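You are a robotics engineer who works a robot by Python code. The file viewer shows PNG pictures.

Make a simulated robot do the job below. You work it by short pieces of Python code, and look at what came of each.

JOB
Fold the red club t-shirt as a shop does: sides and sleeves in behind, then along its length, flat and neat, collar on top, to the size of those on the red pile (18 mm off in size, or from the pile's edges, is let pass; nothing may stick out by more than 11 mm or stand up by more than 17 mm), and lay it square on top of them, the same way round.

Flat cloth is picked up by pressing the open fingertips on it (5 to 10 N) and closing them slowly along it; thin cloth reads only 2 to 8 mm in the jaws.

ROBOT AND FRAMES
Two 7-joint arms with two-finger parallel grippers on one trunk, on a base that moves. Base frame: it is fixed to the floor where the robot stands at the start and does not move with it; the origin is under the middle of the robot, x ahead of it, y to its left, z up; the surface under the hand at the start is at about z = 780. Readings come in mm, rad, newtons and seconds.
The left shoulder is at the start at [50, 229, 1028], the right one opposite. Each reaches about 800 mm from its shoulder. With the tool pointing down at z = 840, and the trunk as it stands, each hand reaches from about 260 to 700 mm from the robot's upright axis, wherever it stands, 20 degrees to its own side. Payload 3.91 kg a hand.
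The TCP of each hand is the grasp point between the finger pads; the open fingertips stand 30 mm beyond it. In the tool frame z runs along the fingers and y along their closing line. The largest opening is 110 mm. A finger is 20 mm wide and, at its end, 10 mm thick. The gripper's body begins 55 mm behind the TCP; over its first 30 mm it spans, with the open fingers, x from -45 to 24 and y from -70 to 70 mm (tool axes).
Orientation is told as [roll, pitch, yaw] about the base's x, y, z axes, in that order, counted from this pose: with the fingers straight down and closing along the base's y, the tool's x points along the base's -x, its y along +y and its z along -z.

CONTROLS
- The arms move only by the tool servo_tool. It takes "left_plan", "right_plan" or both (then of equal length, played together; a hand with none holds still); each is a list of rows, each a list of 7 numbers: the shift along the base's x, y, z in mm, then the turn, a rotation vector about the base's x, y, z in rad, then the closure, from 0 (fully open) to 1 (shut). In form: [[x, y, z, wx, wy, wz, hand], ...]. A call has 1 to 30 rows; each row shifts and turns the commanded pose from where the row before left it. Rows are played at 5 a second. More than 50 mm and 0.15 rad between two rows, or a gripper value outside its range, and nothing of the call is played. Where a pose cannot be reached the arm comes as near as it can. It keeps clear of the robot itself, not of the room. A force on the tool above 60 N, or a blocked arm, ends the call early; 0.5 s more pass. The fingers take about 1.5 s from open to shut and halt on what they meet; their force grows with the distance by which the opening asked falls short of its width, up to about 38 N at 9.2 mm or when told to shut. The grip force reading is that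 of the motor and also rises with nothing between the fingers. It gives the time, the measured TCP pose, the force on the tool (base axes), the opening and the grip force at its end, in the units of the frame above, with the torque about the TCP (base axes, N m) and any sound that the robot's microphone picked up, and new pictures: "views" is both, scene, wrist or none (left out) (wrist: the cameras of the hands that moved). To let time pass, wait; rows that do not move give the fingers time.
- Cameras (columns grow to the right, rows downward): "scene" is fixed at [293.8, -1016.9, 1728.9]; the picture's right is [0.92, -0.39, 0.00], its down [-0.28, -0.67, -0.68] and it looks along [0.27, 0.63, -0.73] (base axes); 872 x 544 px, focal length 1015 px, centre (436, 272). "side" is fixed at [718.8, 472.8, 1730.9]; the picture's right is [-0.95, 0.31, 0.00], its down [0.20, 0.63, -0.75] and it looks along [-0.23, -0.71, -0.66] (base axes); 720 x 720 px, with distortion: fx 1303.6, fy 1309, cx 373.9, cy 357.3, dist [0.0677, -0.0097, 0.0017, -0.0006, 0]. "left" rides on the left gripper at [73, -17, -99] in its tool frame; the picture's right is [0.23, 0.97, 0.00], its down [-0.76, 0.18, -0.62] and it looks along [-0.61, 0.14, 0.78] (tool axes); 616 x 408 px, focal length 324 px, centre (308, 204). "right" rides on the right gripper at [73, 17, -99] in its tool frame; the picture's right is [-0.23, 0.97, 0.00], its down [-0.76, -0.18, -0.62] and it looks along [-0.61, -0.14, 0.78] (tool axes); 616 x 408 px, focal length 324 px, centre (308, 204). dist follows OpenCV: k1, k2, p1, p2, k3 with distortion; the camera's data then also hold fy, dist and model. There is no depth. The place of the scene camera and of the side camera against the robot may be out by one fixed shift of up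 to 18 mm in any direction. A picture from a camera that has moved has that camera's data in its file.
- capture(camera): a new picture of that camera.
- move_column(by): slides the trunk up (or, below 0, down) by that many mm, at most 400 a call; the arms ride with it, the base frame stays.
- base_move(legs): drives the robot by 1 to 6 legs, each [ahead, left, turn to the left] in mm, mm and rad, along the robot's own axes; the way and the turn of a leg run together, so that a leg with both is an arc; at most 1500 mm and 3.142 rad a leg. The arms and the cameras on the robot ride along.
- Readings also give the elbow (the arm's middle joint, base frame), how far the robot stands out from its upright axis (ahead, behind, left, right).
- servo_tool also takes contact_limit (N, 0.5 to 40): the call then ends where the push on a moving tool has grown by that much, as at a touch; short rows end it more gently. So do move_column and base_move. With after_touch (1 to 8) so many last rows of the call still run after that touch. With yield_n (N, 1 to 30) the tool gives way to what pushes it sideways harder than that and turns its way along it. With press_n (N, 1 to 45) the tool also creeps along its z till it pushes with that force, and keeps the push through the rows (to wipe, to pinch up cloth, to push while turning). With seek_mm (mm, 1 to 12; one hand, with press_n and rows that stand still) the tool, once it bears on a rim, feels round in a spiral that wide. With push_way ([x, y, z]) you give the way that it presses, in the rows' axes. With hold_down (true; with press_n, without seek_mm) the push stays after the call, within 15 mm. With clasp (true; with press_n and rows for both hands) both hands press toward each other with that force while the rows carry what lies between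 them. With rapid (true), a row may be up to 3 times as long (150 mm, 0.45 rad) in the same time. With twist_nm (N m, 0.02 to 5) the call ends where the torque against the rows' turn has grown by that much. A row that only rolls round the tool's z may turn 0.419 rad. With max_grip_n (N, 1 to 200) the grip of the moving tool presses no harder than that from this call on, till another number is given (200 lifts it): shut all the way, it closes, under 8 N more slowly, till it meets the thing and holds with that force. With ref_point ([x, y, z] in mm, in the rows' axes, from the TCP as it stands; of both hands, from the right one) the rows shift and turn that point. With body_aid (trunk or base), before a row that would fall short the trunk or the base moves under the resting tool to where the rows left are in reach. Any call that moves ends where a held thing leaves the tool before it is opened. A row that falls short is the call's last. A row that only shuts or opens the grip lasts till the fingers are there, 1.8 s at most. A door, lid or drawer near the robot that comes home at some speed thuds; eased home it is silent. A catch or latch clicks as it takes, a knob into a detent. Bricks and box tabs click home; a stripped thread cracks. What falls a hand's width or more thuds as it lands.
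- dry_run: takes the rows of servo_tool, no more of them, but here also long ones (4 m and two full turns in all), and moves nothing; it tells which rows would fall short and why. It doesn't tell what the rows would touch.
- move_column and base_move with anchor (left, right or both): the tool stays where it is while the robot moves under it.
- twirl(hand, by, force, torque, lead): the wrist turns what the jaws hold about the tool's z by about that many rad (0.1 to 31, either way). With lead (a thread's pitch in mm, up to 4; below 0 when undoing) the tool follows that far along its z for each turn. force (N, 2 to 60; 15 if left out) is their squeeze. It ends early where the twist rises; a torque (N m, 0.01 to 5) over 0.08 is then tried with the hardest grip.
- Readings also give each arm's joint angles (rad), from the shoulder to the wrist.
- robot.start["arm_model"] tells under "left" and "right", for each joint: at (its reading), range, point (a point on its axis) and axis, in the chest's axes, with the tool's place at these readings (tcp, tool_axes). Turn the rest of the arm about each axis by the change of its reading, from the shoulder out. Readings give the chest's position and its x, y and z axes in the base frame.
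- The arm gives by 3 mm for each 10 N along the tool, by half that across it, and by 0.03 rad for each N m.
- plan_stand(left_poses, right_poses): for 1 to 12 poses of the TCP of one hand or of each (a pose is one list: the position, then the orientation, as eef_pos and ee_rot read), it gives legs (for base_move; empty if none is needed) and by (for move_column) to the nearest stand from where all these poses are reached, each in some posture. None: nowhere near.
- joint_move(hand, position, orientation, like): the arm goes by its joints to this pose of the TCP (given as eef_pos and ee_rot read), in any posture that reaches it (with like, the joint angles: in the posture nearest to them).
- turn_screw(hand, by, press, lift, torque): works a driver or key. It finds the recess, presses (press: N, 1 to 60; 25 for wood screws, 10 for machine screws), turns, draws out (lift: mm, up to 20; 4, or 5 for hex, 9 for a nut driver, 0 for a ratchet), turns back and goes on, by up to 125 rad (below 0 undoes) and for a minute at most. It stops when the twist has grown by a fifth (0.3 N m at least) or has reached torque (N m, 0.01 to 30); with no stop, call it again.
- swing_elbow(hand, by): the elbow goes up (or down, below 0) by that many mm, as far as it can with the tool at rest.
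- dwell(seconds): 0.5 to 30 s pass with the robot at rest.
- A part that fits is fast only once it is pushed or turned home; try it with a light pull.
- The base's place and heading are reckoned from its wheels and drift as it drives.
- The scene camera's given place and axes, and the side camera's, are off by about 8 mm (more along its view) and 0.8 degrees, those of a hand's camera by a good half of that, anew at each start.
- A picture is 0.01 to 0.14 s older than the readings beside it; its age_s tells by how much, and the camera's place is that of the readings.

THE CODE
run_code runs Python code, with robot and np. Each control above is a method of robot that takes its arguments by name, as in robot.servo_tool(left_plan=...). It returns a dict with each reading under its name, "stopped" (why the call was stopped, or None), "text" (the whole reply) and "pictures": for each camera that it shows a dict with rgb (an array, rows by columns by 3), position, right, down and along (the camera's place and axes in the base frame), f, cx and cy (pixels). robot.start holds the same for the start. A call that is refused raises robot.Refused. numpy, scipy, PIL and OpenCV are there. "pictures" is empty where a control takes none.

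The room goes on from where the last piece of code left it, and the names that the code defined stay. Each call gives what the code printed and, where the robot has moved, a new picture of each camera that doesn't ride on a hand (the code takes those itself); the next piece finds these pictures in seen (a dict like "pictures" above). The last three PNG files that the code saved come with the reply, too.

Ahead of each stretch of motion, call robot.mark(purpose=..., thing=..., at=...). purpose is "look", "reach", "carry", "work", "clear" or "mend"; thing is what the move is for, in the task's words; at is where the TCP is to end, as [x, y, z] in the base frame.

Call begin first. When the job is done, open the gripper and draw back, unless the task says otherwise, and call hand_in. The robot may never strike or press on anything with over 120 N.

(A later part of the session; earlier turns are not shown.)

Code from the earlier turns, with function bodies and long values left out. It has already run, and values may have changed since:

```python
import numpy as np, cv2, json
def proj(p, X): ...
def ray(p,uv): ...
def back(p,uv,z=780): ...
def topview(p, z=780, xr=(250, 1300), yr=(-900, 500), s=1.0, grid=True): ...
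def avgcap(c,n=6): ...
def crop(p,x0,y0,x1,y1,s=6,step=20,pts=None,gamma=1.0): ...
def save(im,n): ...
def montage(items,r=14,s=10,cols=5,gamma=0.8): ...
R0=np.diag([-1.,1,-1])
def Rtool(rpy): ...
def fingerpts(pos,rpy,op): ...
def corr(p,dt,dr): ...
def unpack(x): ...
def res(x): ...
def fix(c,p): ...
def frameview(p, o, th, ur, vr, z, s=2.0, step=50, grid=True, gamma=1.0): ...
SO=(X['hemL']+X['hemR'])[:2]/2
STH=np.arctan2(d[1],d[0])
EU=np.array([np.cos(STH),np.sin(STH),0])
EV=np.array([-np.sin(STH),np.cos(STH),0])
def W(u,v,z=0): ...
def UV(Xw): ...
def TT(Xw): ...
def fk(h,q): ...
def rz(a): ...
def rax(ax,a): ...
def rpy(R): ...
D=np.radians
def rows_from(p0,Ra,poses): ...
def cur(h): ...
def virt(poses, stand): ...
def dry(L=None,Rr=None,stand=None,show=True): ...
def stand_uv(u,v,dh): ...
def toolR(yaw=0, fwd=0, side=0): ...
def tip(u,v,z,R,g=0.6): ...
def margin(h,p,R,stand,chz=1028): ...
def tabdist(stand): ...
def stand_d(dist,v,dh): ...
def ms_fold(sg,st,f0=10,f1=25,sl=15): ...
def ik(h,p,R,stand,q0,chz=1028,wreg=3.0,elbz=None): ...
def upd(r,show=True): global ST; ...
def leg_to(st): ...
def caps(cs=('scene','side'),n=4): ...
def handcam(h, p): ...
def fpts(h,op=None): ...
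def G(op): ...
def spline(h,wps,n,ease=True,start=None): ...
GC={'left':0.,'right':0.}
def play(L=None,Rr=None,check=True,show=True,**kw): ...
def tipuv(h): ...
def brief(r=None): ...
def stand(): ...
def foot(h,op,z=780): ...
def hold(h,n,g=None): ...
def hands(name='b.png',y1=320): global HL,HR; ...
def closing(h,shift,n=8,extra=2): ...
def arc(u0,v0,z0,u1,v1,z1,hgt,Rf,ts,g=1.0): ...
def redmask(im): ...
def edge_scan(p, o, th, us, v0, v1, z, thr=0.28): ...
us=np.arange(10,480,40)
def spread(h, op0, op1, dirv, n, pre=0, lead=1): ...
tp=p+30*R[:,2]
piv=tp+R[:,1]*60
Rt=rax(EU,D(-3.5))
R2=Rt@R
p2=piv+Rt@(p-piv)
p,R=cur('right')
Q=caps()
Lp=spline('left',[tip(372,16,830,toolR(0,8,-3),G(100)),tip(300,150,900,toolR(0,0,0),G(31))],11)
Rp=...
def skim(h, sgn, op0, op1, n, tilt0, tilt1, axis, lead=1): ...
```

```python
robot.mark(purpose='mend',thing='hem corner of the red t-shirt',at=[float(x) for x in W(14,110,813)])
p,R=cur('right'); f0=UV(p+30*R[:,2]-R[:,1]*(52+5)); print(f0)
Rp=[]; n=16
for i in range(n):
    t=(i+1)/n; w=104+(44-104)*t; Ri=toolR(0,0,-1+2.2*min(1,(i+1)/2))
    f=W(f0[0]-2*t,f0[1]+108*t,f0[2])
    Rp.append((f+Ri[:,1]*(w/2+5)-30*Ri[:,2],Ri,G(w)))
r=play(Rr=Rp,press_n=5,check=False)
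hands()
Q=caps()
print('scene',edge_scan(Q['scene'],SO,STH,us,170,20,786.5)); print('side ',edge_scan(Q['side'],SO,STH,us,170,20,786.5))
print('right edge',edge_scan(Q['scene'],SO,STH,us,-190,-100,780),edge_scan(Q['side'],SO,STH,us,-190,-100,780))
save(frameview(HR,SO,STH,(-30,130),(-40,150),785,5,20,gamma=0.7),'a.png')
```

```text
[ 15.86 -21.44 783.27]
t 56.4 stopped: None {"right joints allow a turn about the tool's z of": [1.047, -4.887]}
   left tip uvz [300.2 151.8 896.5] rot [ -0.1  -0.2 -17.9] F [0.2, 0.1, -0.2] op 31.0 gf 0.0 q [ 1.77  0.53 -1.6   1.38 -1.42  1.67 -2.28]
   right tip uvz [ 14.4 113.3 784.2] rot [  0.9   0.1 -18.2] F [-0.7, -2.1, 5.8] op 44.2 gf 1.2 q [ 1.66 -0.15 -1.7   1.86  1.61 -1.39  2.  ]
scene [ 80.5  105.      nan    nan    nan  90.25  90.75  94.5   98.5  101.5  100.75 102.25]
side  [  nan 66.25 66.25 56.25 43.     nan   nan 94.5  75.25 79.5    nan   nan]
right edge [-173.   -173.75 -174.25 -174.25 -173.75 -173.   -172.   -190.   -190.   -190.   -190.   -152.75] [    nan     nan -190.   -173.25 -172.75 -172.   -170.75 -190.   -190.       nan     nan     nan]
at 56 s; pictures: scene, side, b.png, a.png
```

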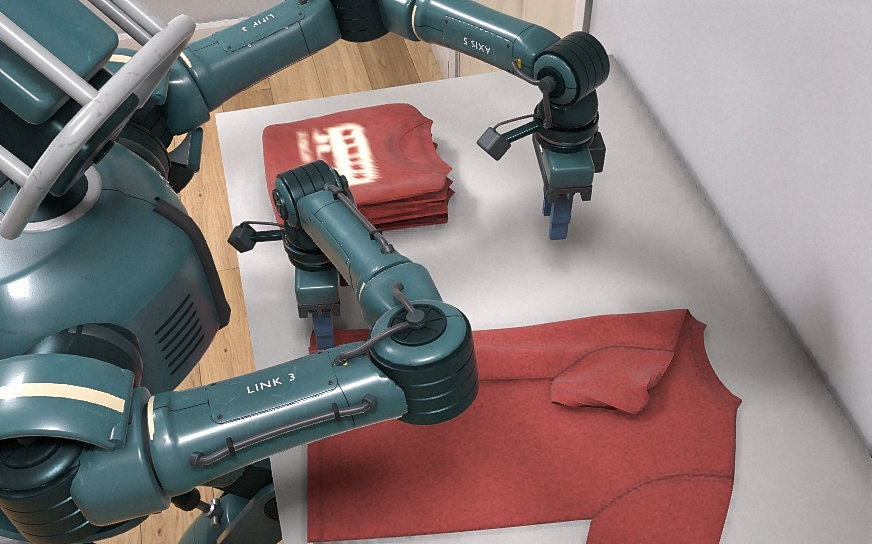

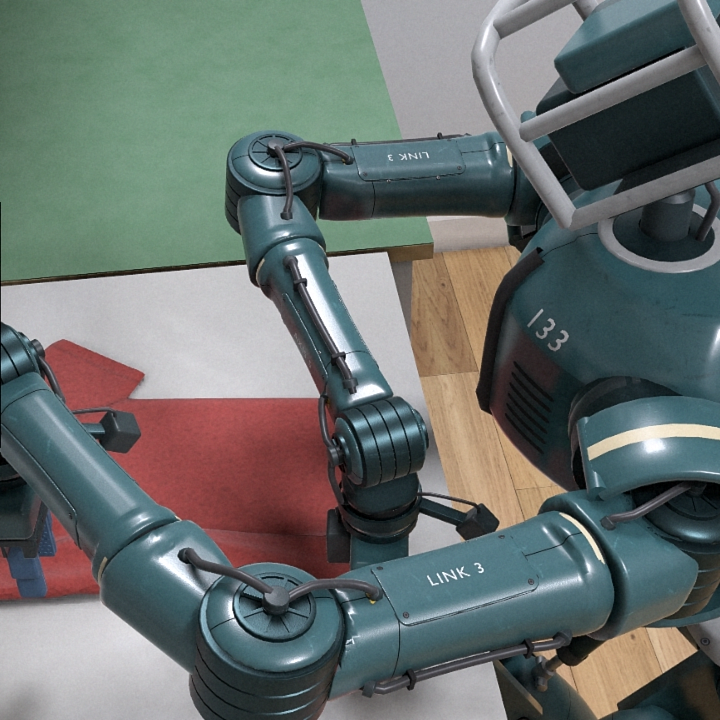

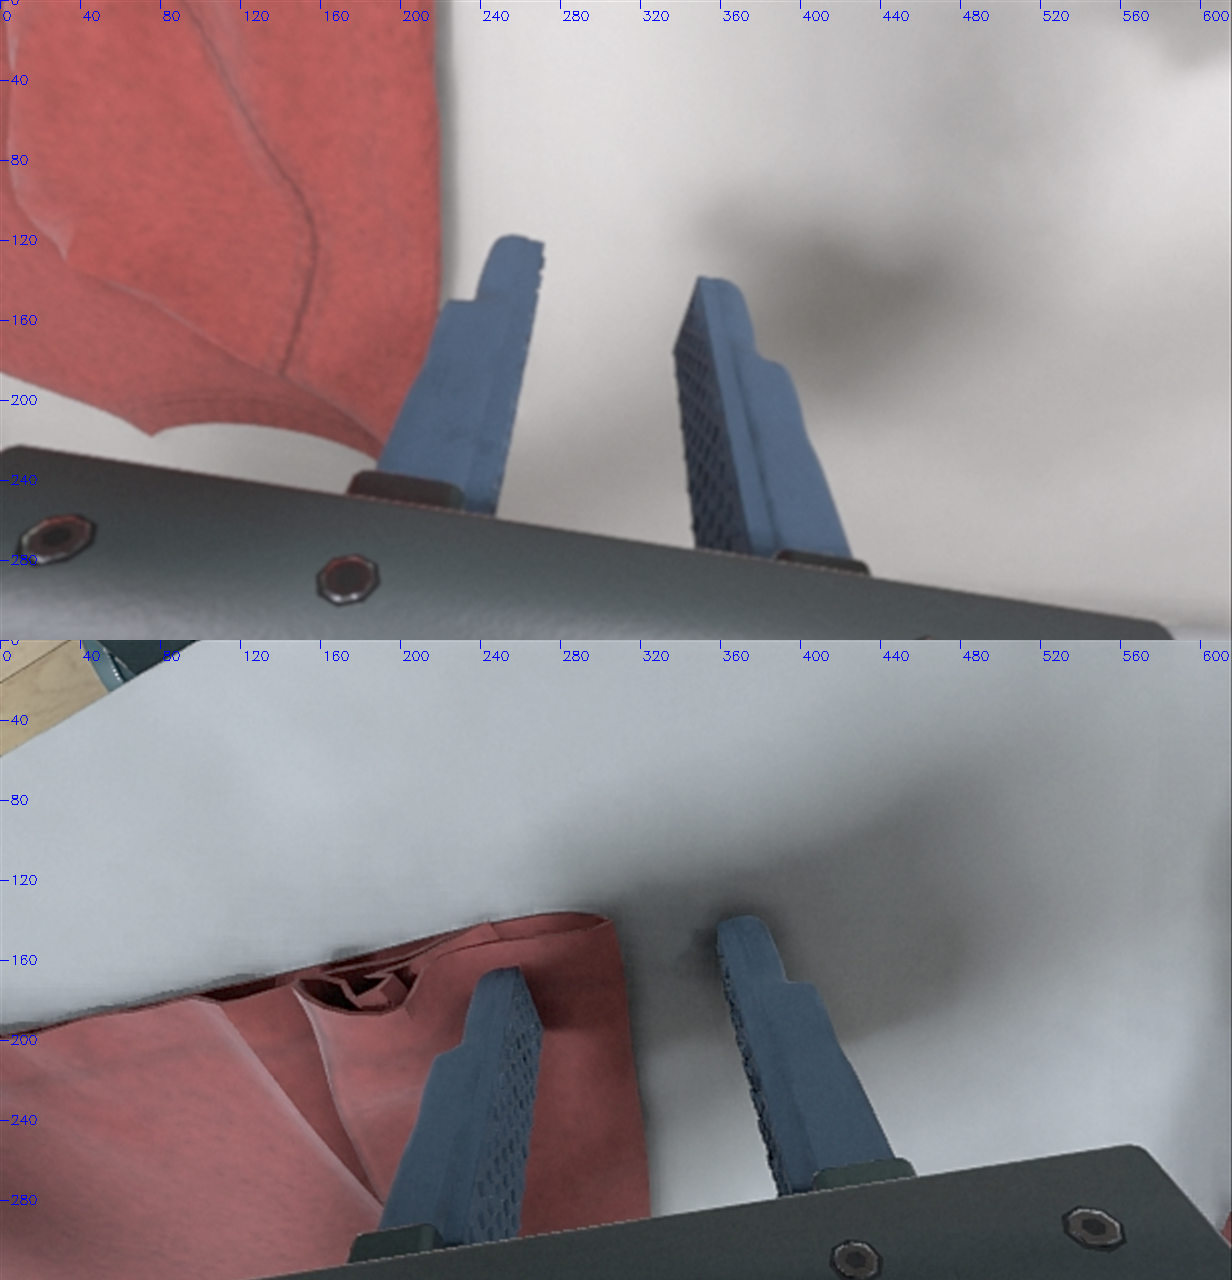

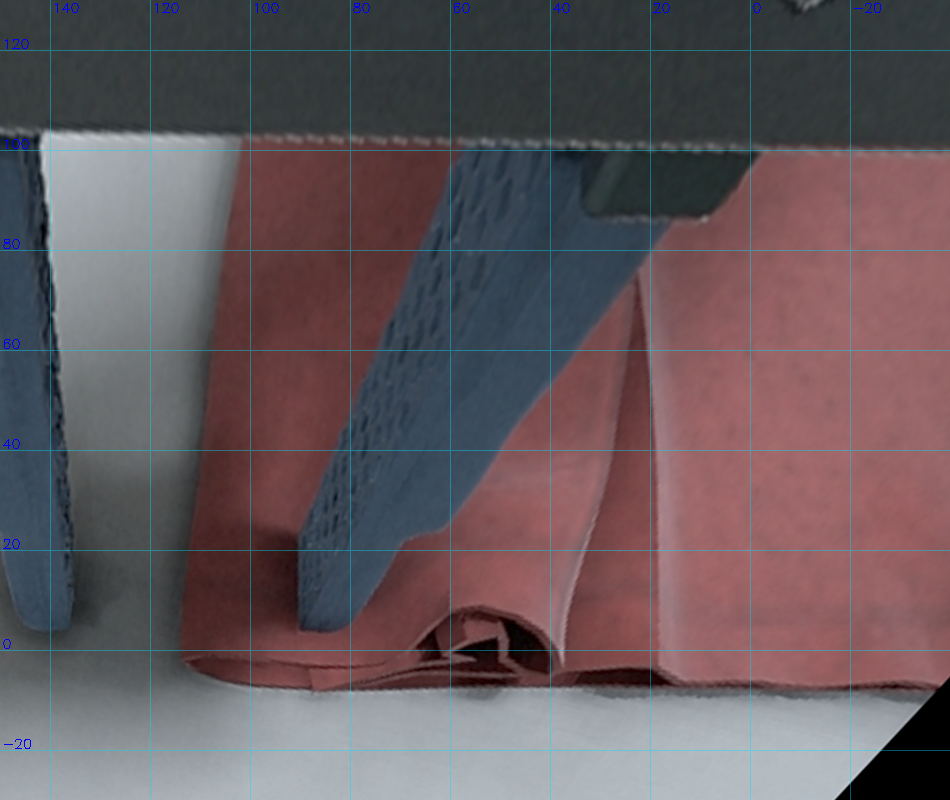

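```python
robot.mark(purpose='mend',thing='folded left edge of the red t-shirt',at=[float(x) for x in W(235,70,816)])
Rp=spline('right',[tip(16,110,815,toolR(0),G(44)),tip(80,-60,870,toolR(0),G(34)),tip(250,-210,880,toolR(0),G(24)),tip(368,-238,825,toolR(0),G(22))],20)
Lp=hold('left',6)+spline('left',[tip(250,90,845,toolR(0),1),tip(235,70,815,toolR(0),1)],14)
r=play(L=Lp,Rr=Rp)
hands()
Q=caps()
print('scene',edge_scan(Q['scene'],SO,STH,us,170,20,786.5)); print('side ',edge_scan(Q['side'],SO,STH,us,170,20,786.5))
print('right edge',edge_scan(Q['scene'],SO,STH,us,-190,-100,780),edge_scan(Q['side'],SO,STH,us,-190,-100,780))
save(np.hstack([frameview(Q['scene'],SO,STH,(-30,530),(-200,160),784,2.1,20,gamma=0.8),frameview(Q['side'],SO,STH,(-30,530),(-200,160),784,2.1,20,gamma=0.8)]),'a.png')
```

```text
t 60.9 stopped: None {"left joints allow a turn about the tool's z of": [1.047, -5.236], "right joints allow a turn about the tool's z of": [2.443, -3.491]}
   left tip uvz [235.   70.7 814.9] rot [  0.   -0.2 -18.2] F [0.1, 0.1, -0.6] op 0.0 gf 27.4 q [ 1.66  0.45 -1.67  1.64 -1.5   1.5  -1.95]
   right tip uvz [ 367.1 -236.7  823.4] rot [  0.6   0.3 -18. ] F [-0.2, 0.1, 0.1] op 21.8 gf 0.1 q [ 1.61  0.51 -1.61  1.01  1.62 -1.58  0.5 ]
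scene [106.5  104.5  102.5   96.5   91.5   90.25  89.    94.5   98.5  101.5  100.75 102.25]
side  [49.75 97.5  72.75 60.5    nan   nan 91.75 94.5  99.5  79.75   nan   nan]
right edge [-136.25 -159.25 -153.   -156.   -165.25 -142.5  -137.25 -117.25 -190.   -190.       nan     nan] [-173.75 -174.   -173.75 -173.5  -172.75 -172.       nan     nan -107.75 -190.   -190.       nan]
at 61 s; pictures: scene, side, b.png, a.png
```

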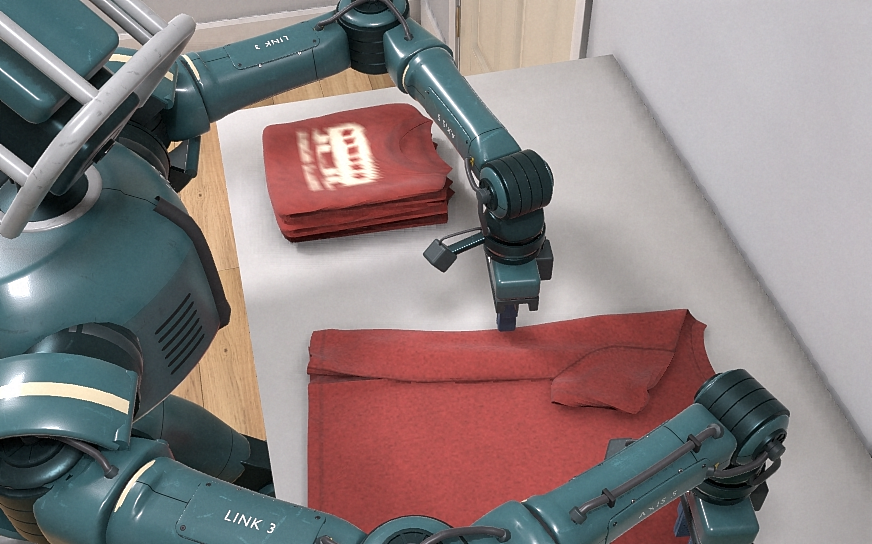

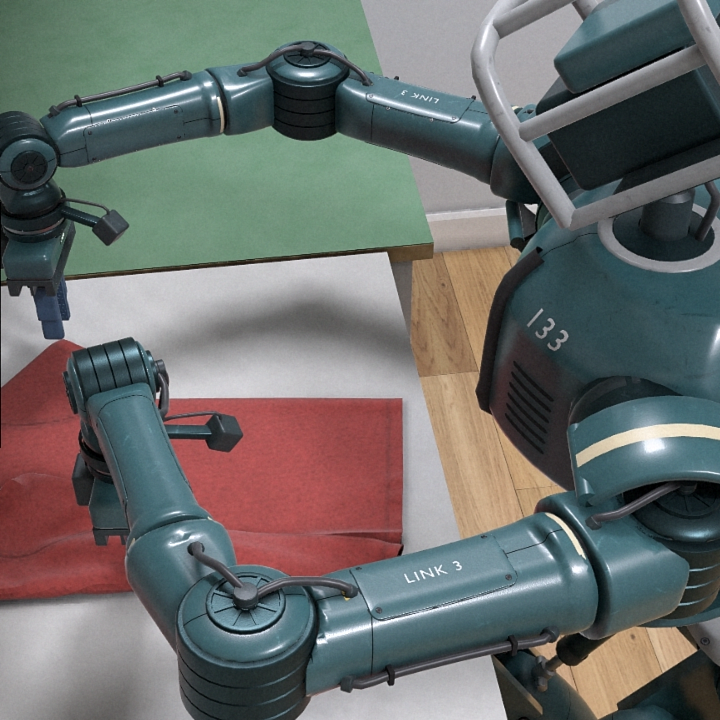

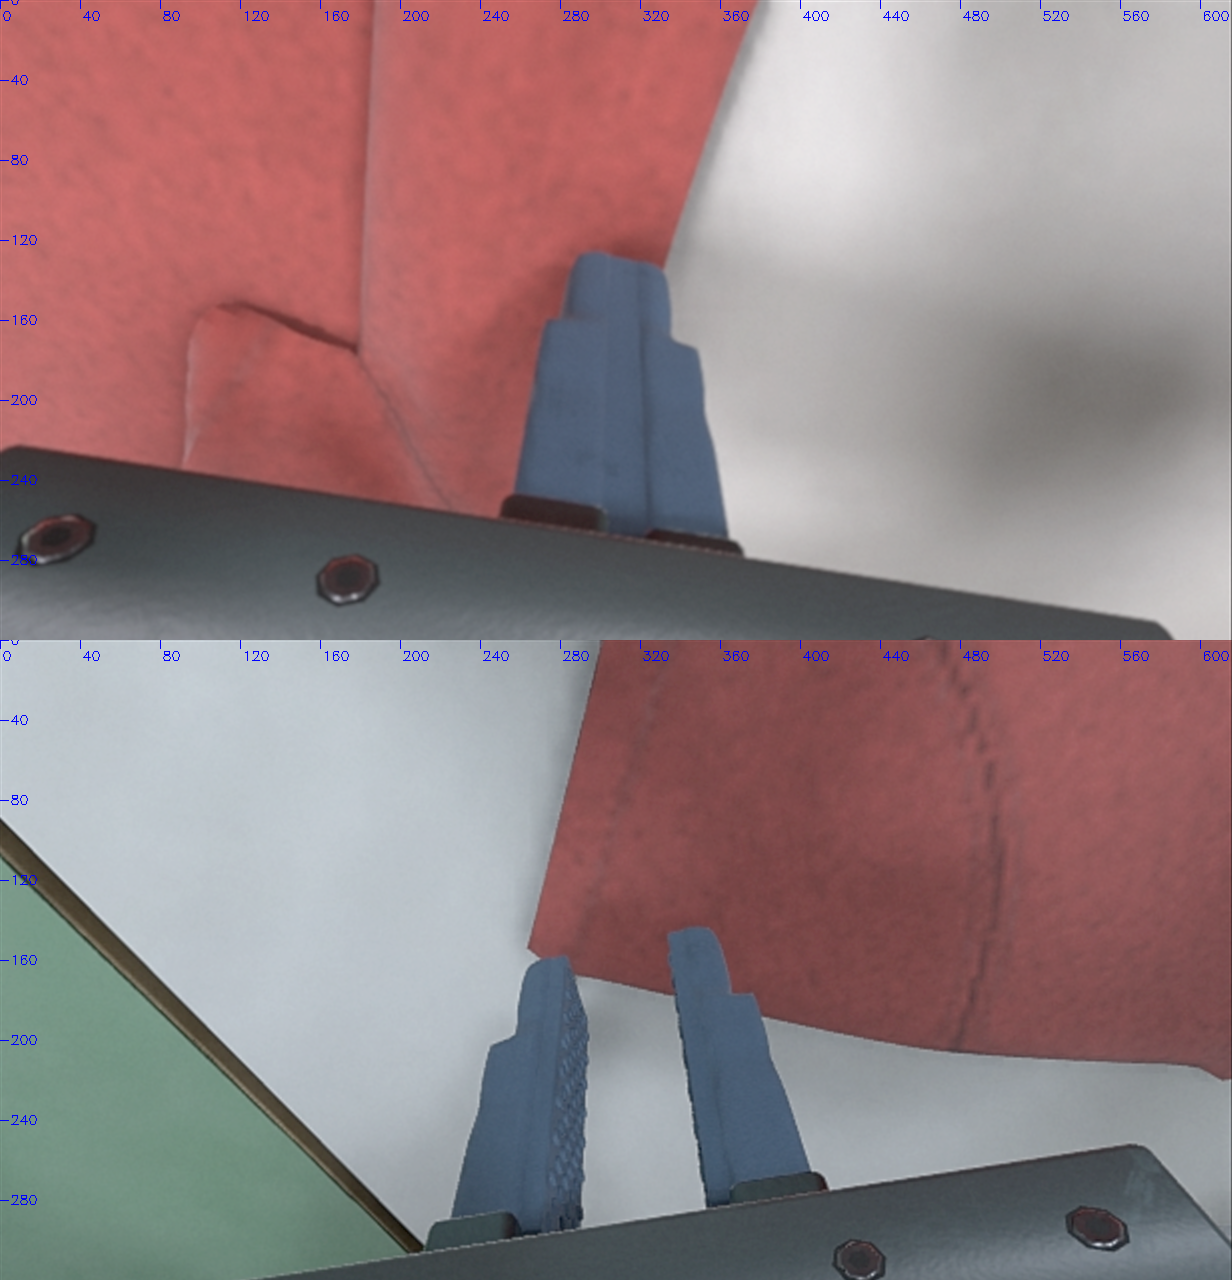

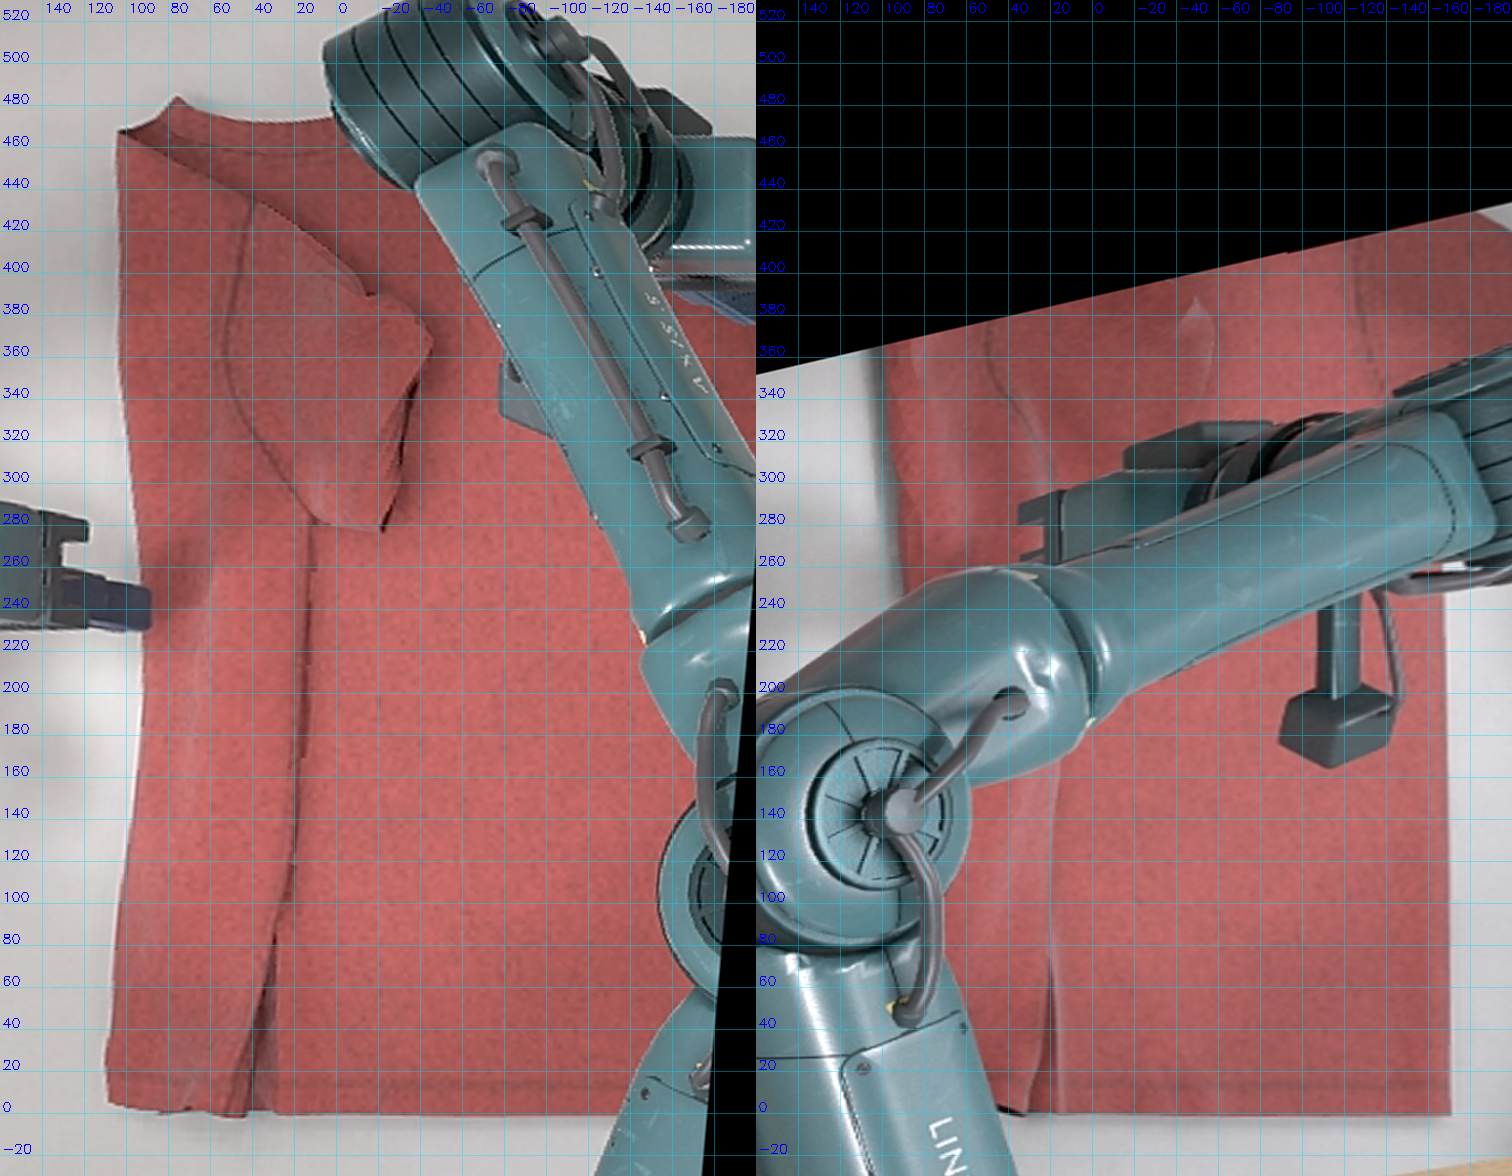

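```python
r=play(L=spline('left',[tip(228,76,787,toolR(0),1)],4))
r=play(L=hold('left',4),press_n=5,check=False)
p,R=cur('left')
r=play(L=[(p+EV*23*(i+1)/8,R,1) for i in range(8)],press_n=5,check=False)
Q=caps()
print('scene',edge_scan(Q['scene'],SO,STH,us,170,20,785)); print('side ',edge_scan(Q['side'],SO,STH,us,170,20,785))
print('right edge',edge_scan(Q['side'],SO,STH,us,-190,-100,780))
save(np.hstack([frameview(Q['scene'],SO,STH,(-30,530),(-200,160),784,2.1,20,gamma=0.8),frameview(Q['side'],SO,STH,(-30,530),(-200,160),784,2.1,20,gamma=0.8)]),'a.png')
```

```text
t 62.1 stopped: None {"left joints allow a turn about the tool's z of": [1.047, -4.887]}
   left tip uvz [228.3  75.5 787.6] rot [ -0.5   0.3 -18.2] F [0.0, -0.3, 0.5] op 0.0 gf 28.2 q [ 1.61  0.47 -1.7   1.67 -1.53  1.46 -1.94]
   right tip uvz [ 367.3 -236.7  823.4] rot [  0.6   0.1 -18.1] F [0.0, 0.1, 0.0] op 21.8 gf 0.0 q [ 1.61  0.51 -1.61  1.02  1.62 -1.57  0.5 ]
t 63.2 stopped: None {'left_mean force': [0.01, 0.18, 3.68], 'right_mean force': [0.01, 0.15, -0.05], "left joints allow a turn about the tool's z of": [1.047, -4.887]}
   left tip uvz [228.2  75.1 786.3] rot [ -0.5   0.2 -18.2] F [-0.2, 0.9, 6.2] op 0.0 gf 27.7 q [ 1.61  0.47 -1.7   1.67 -1.54  1.46 -1.94]
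   right tip uvz [ 367.1 -236.7  823.5] rot [  0.6   0.1 -18.1] F [0.0, 0.2, 0.0] op 21.8 gf 0.0 q [ 1.61  0.51 -1.61  1.02  1.62 -1.57  0.5 ]
t 65.1 stopped: None {"left joints allow a turn about the tool's z of": [0.873, -4.887]}
   left tip uvz [228.6  96.8 786. ] rot [ -0.8   0.2 -18.3] F [-1.0, -2.2, 5.0] op 0.0 gf 27.8 q [ 1.61  0.54 -1.7   1.7  -1.54  1.45 -1.98]
   right tip uvz [ 367.1 -236.8  823.5] rot [  0.6   0.1 -18.1] F [-0.1, 0.1, 0.0] op 21.8 gf 0.0 q [ 1.61  0.51 -1.61  1.02  1.62 -1.57  0.5 ]
scene [107.75 107.   109.25 110.   111.25 108.5  109.5  111.25 111.   110.25 106.5  104.5 ]
side  [ 87.   105.25 111.75 109.    55.5     nan 112.5  108.75 109.25  81.      nan    nan]
right edge [-172.5  -172.5  -172.25 -171.75 -171.25 -170.   -169.   -190.   -190.   -190.   -190.       nan]
at 65 s; pictures: scene, side, a.png
```

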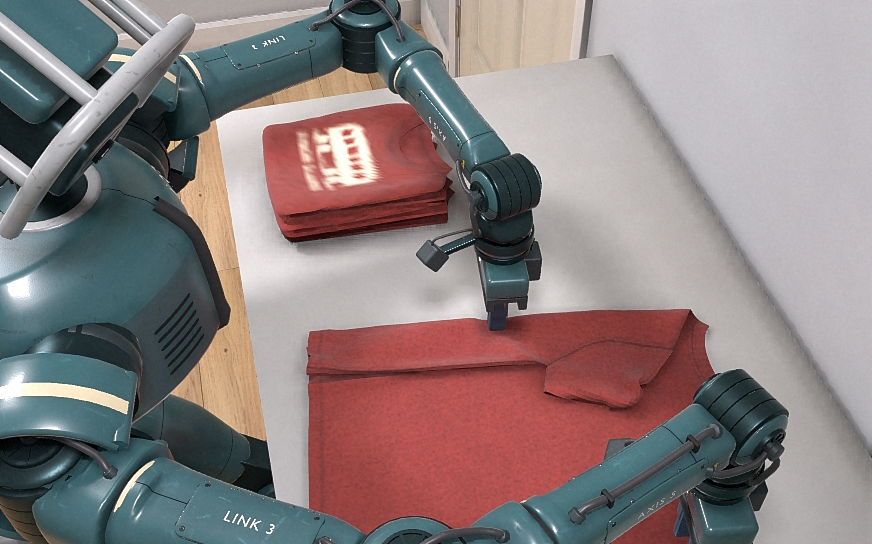

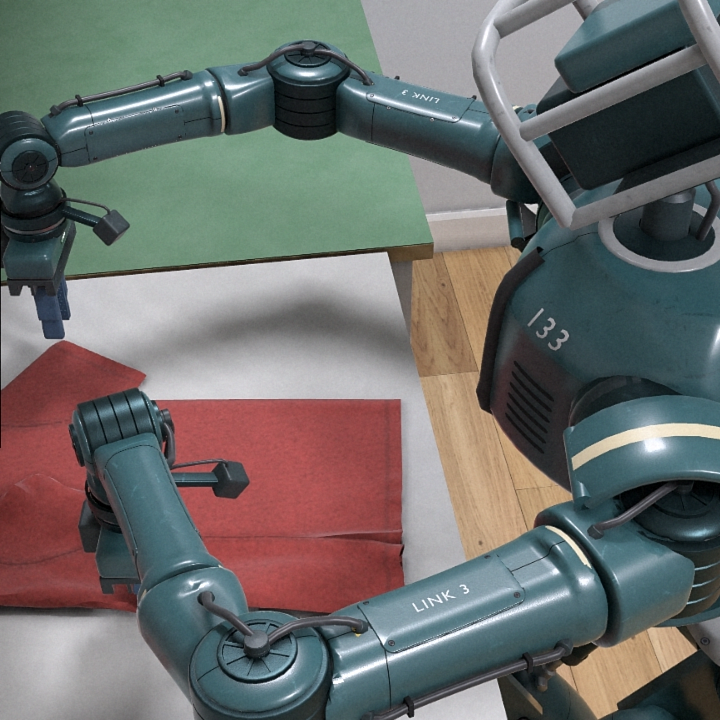

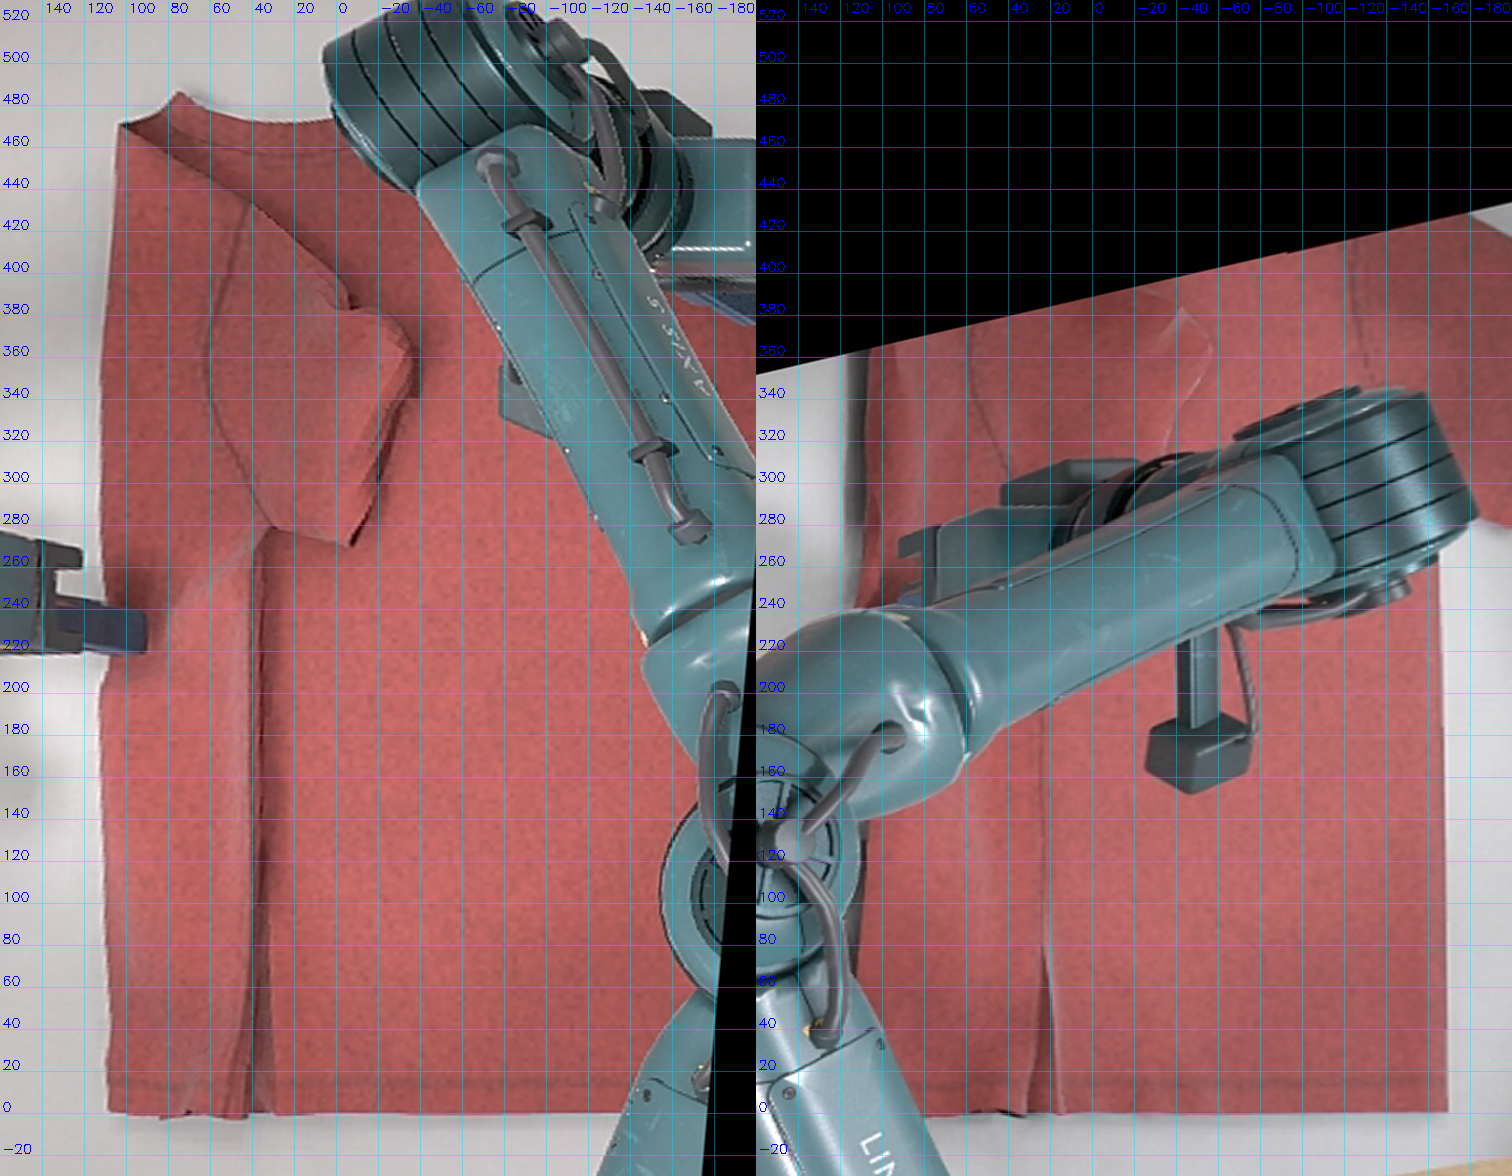

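```python
HR=handcam('right',avgcap('right',3))
for uv in((263.5,154),(299,0),(340,178),(400,192)): print(uv,UV(back(HR,uv,783)).round(1))
robot.mark(purpose='reach',thing='right hem corner and sleeve of the red t-shirt',at=[float(x) for x in W(14,-150,813)])
def toolY(yaw,lean=0): return rz(STH+D(yaw))@rax([1,0,0],D(lean))@R0
tp=UV(back(HR,(263.5,154),783))
ax=np.array([np.sin(D(33)),np.cos(D(33))]); nx=np.array([-ax[1],ax[0]])
c=tp[:2]+ax*22+nx*9; print(c)
Lp=spline('left',[tip(222,92,822,toolR(0),G(10)),tip(120,-20,860,toolR(0),G(24)),tip(30,-130,835,toolR(0),G(24)),tip(14,-150,808,toolR(0),G(24))],18)
Rp=hold('right',6)+spline('right',[tip(c[0],c[1],805,toolY(-33),G(24))],12)
r=play(L=Lp[:8],Rr=Rp[:8],show=False,views='wrist'); mid=handcam('left',r['pictures']['left'])
r=play(L=Lp[8:],Rr=Rp[8:])
hands()
save(crop(mid,0,0,616,320,2,40,gamma=0.8),'c.png')
save(np.hstack([frameview(HL,SO,STH,(-30,110),(-220,-80),785,5,20,gamma=0.8),frameview(HR,SO,STH,(310,450),(-310,-170),783,5,20,gamma=0.8)]),'a.png')
```

```text
(263.5, 154) [ 374.5 -267.6  783. ]
(299, 0) [ 303.6 -228.   783. ]
(340, 178) [ 402.4 -226.1  783. ]
(400, 192) [ 422.9 -189.6  783. ]
[ 378.92 -244.27]
t 69.6 stopped: None {"left joints allow a turn about the tool's z of": [1.745, -4.189], "right joints allow a turn about the tool's z of": [1.92, -4.014]}
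   left tip uvz [  14.7 -149.8  807.2] rot [  0.    0.  -18.3] F [0.2, 0.1, -0.3] op 24.0 gf 0.1 q [ 1.7  -0.24 -1.65  1.74 -1.46  1.44 -1.18]
   right tip uvz [ 379.1 -244.5  804.9] rot [  0.   -0.4 -51. ] F [-0.2, 0.1, -0.1] op 21.8 gf 0.0 q [ 1.6   0.48 -1.65  0.94  1.62 -1.53  1.03]
at 70 s; pictures: scene, side, b.png, c.png, a.png
```

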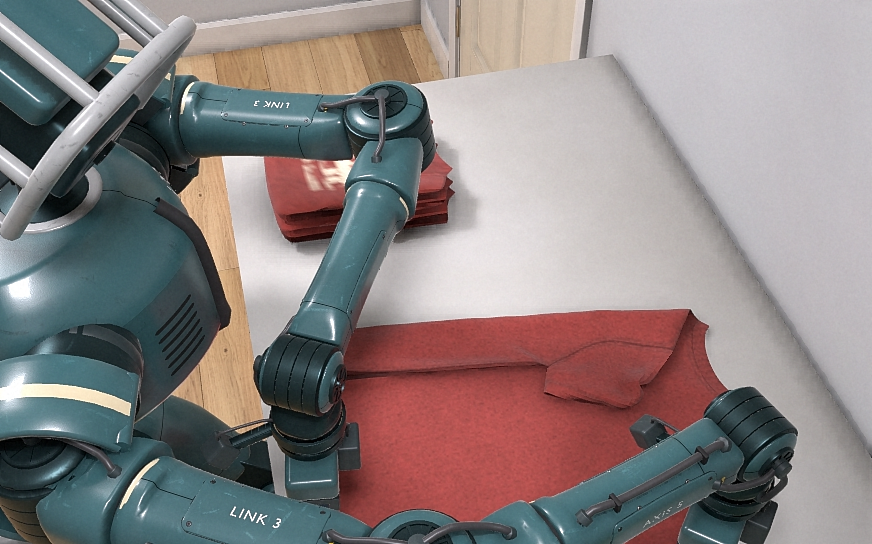

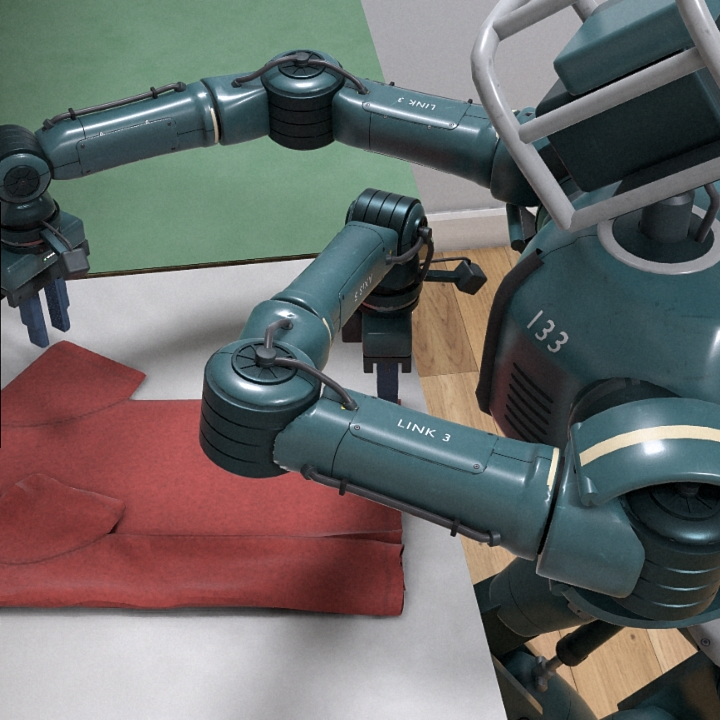

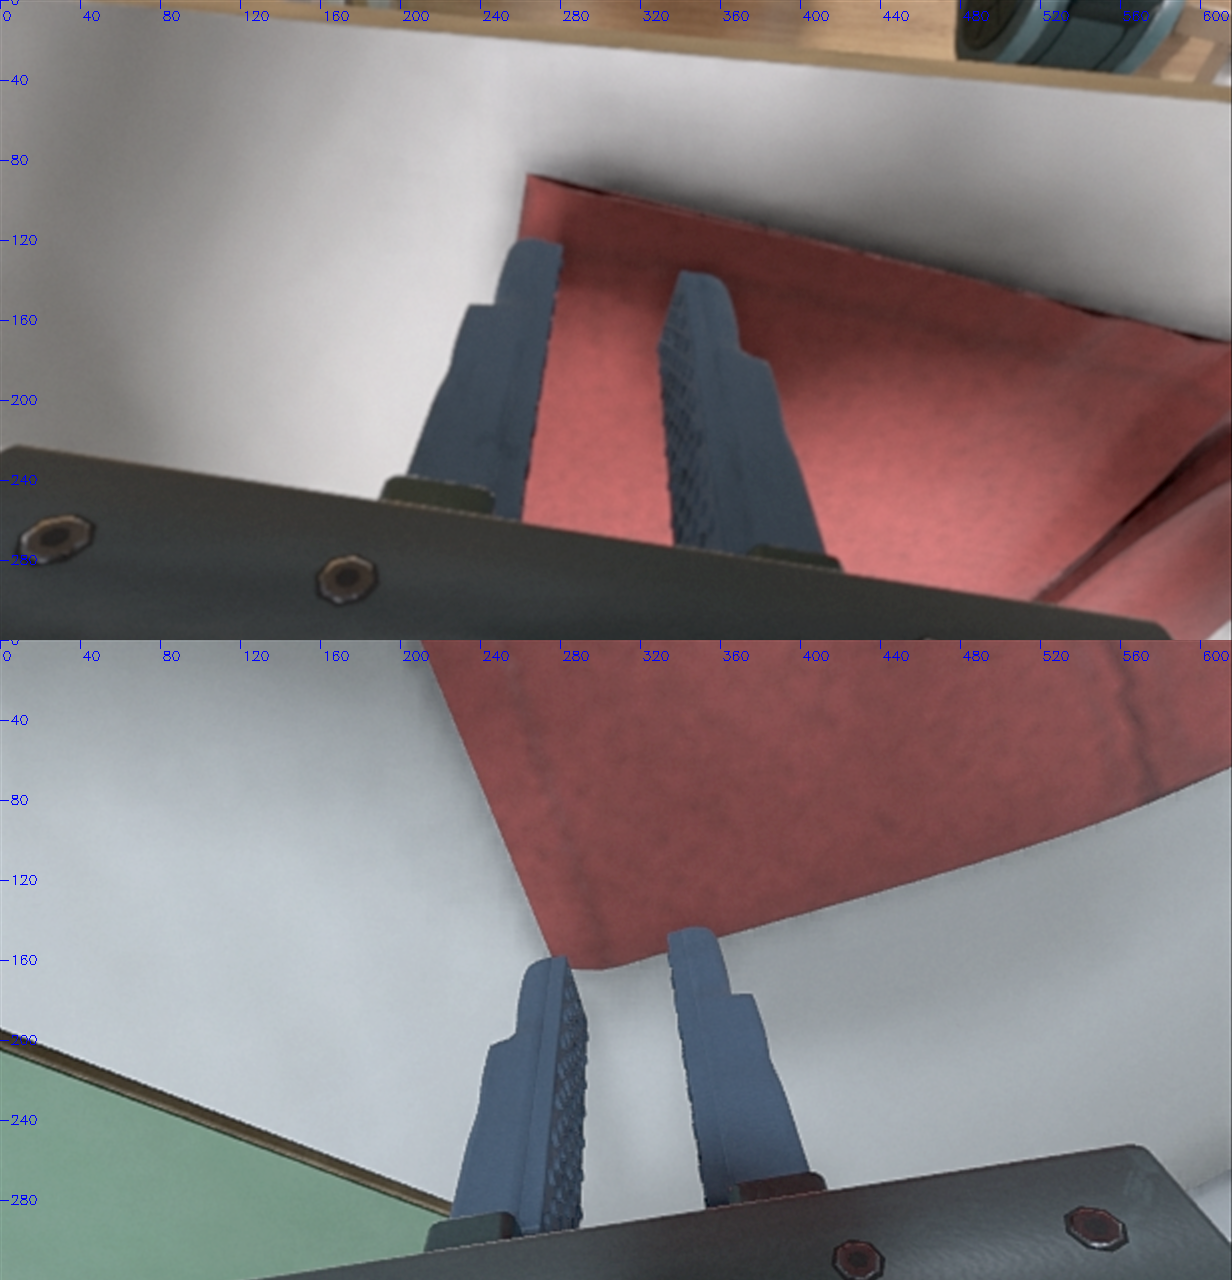

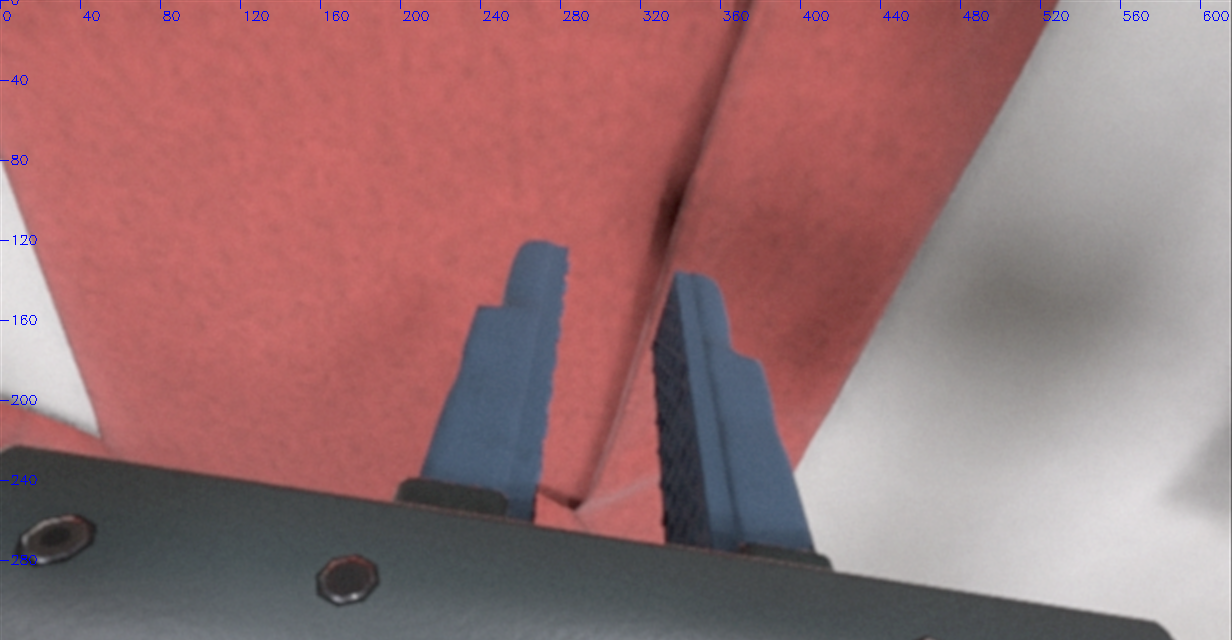

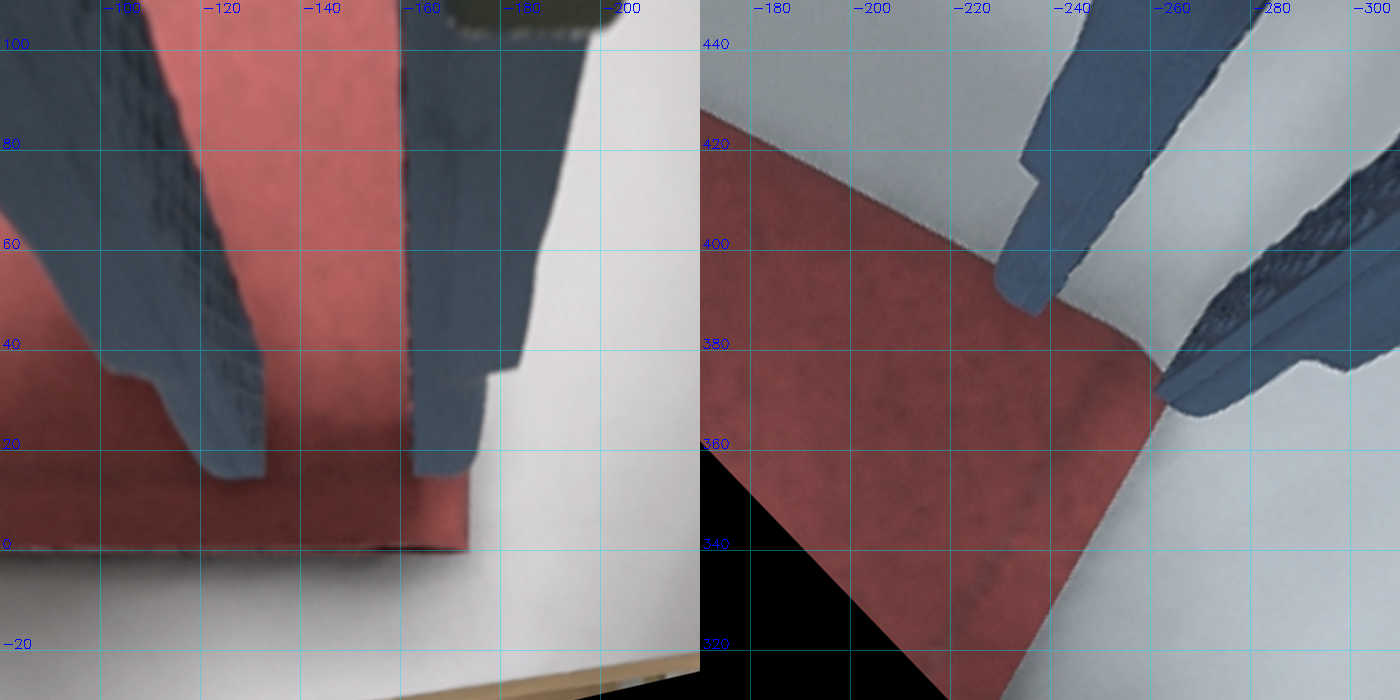

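```python
r=play(L=spline('left',[tip(13,-151.5,787,toolR(0),G(24))],4),Rr=spline('right',[tip(376.5,-240.4,785,toolY(-33),G(22))],4),show=False)
r=play(L=hold('left',5),Rr=hold('right',5),press_n=8,check=False)
hands()
```

```text
t 72.0 stopped: None {'left_mean force': [0.55, 0.17, 5.8], 'right_mean force': [-0.37, -0.36, 3.93], "left joints allow a turn about the tool's z of": [1.745, -4.189], "right joints allow a turn about the tool's z of": [1.92, -4.014]}
   left tip uvz [  12.9 -152.   783.3] rot [  0.   -0.1 -18.3] F [1.0, 0.3, 10.1] op 24.0 gf 0.1 q [ 1.66 -0.25 -1.7   1.73 -1.5   1.4  -1.17]
   right tip uvz [ 376.5 -241.2  778.5] rot [ -0.2  -0.1 -51.5] F [-0.8, -0.7, 9.2] op 21.8 gf 0.7 q [ 1.55  0.47 -1.65  0.93  1.61 -1.5   1.04]
at 72 s; pictures: scene, side, b.png
```

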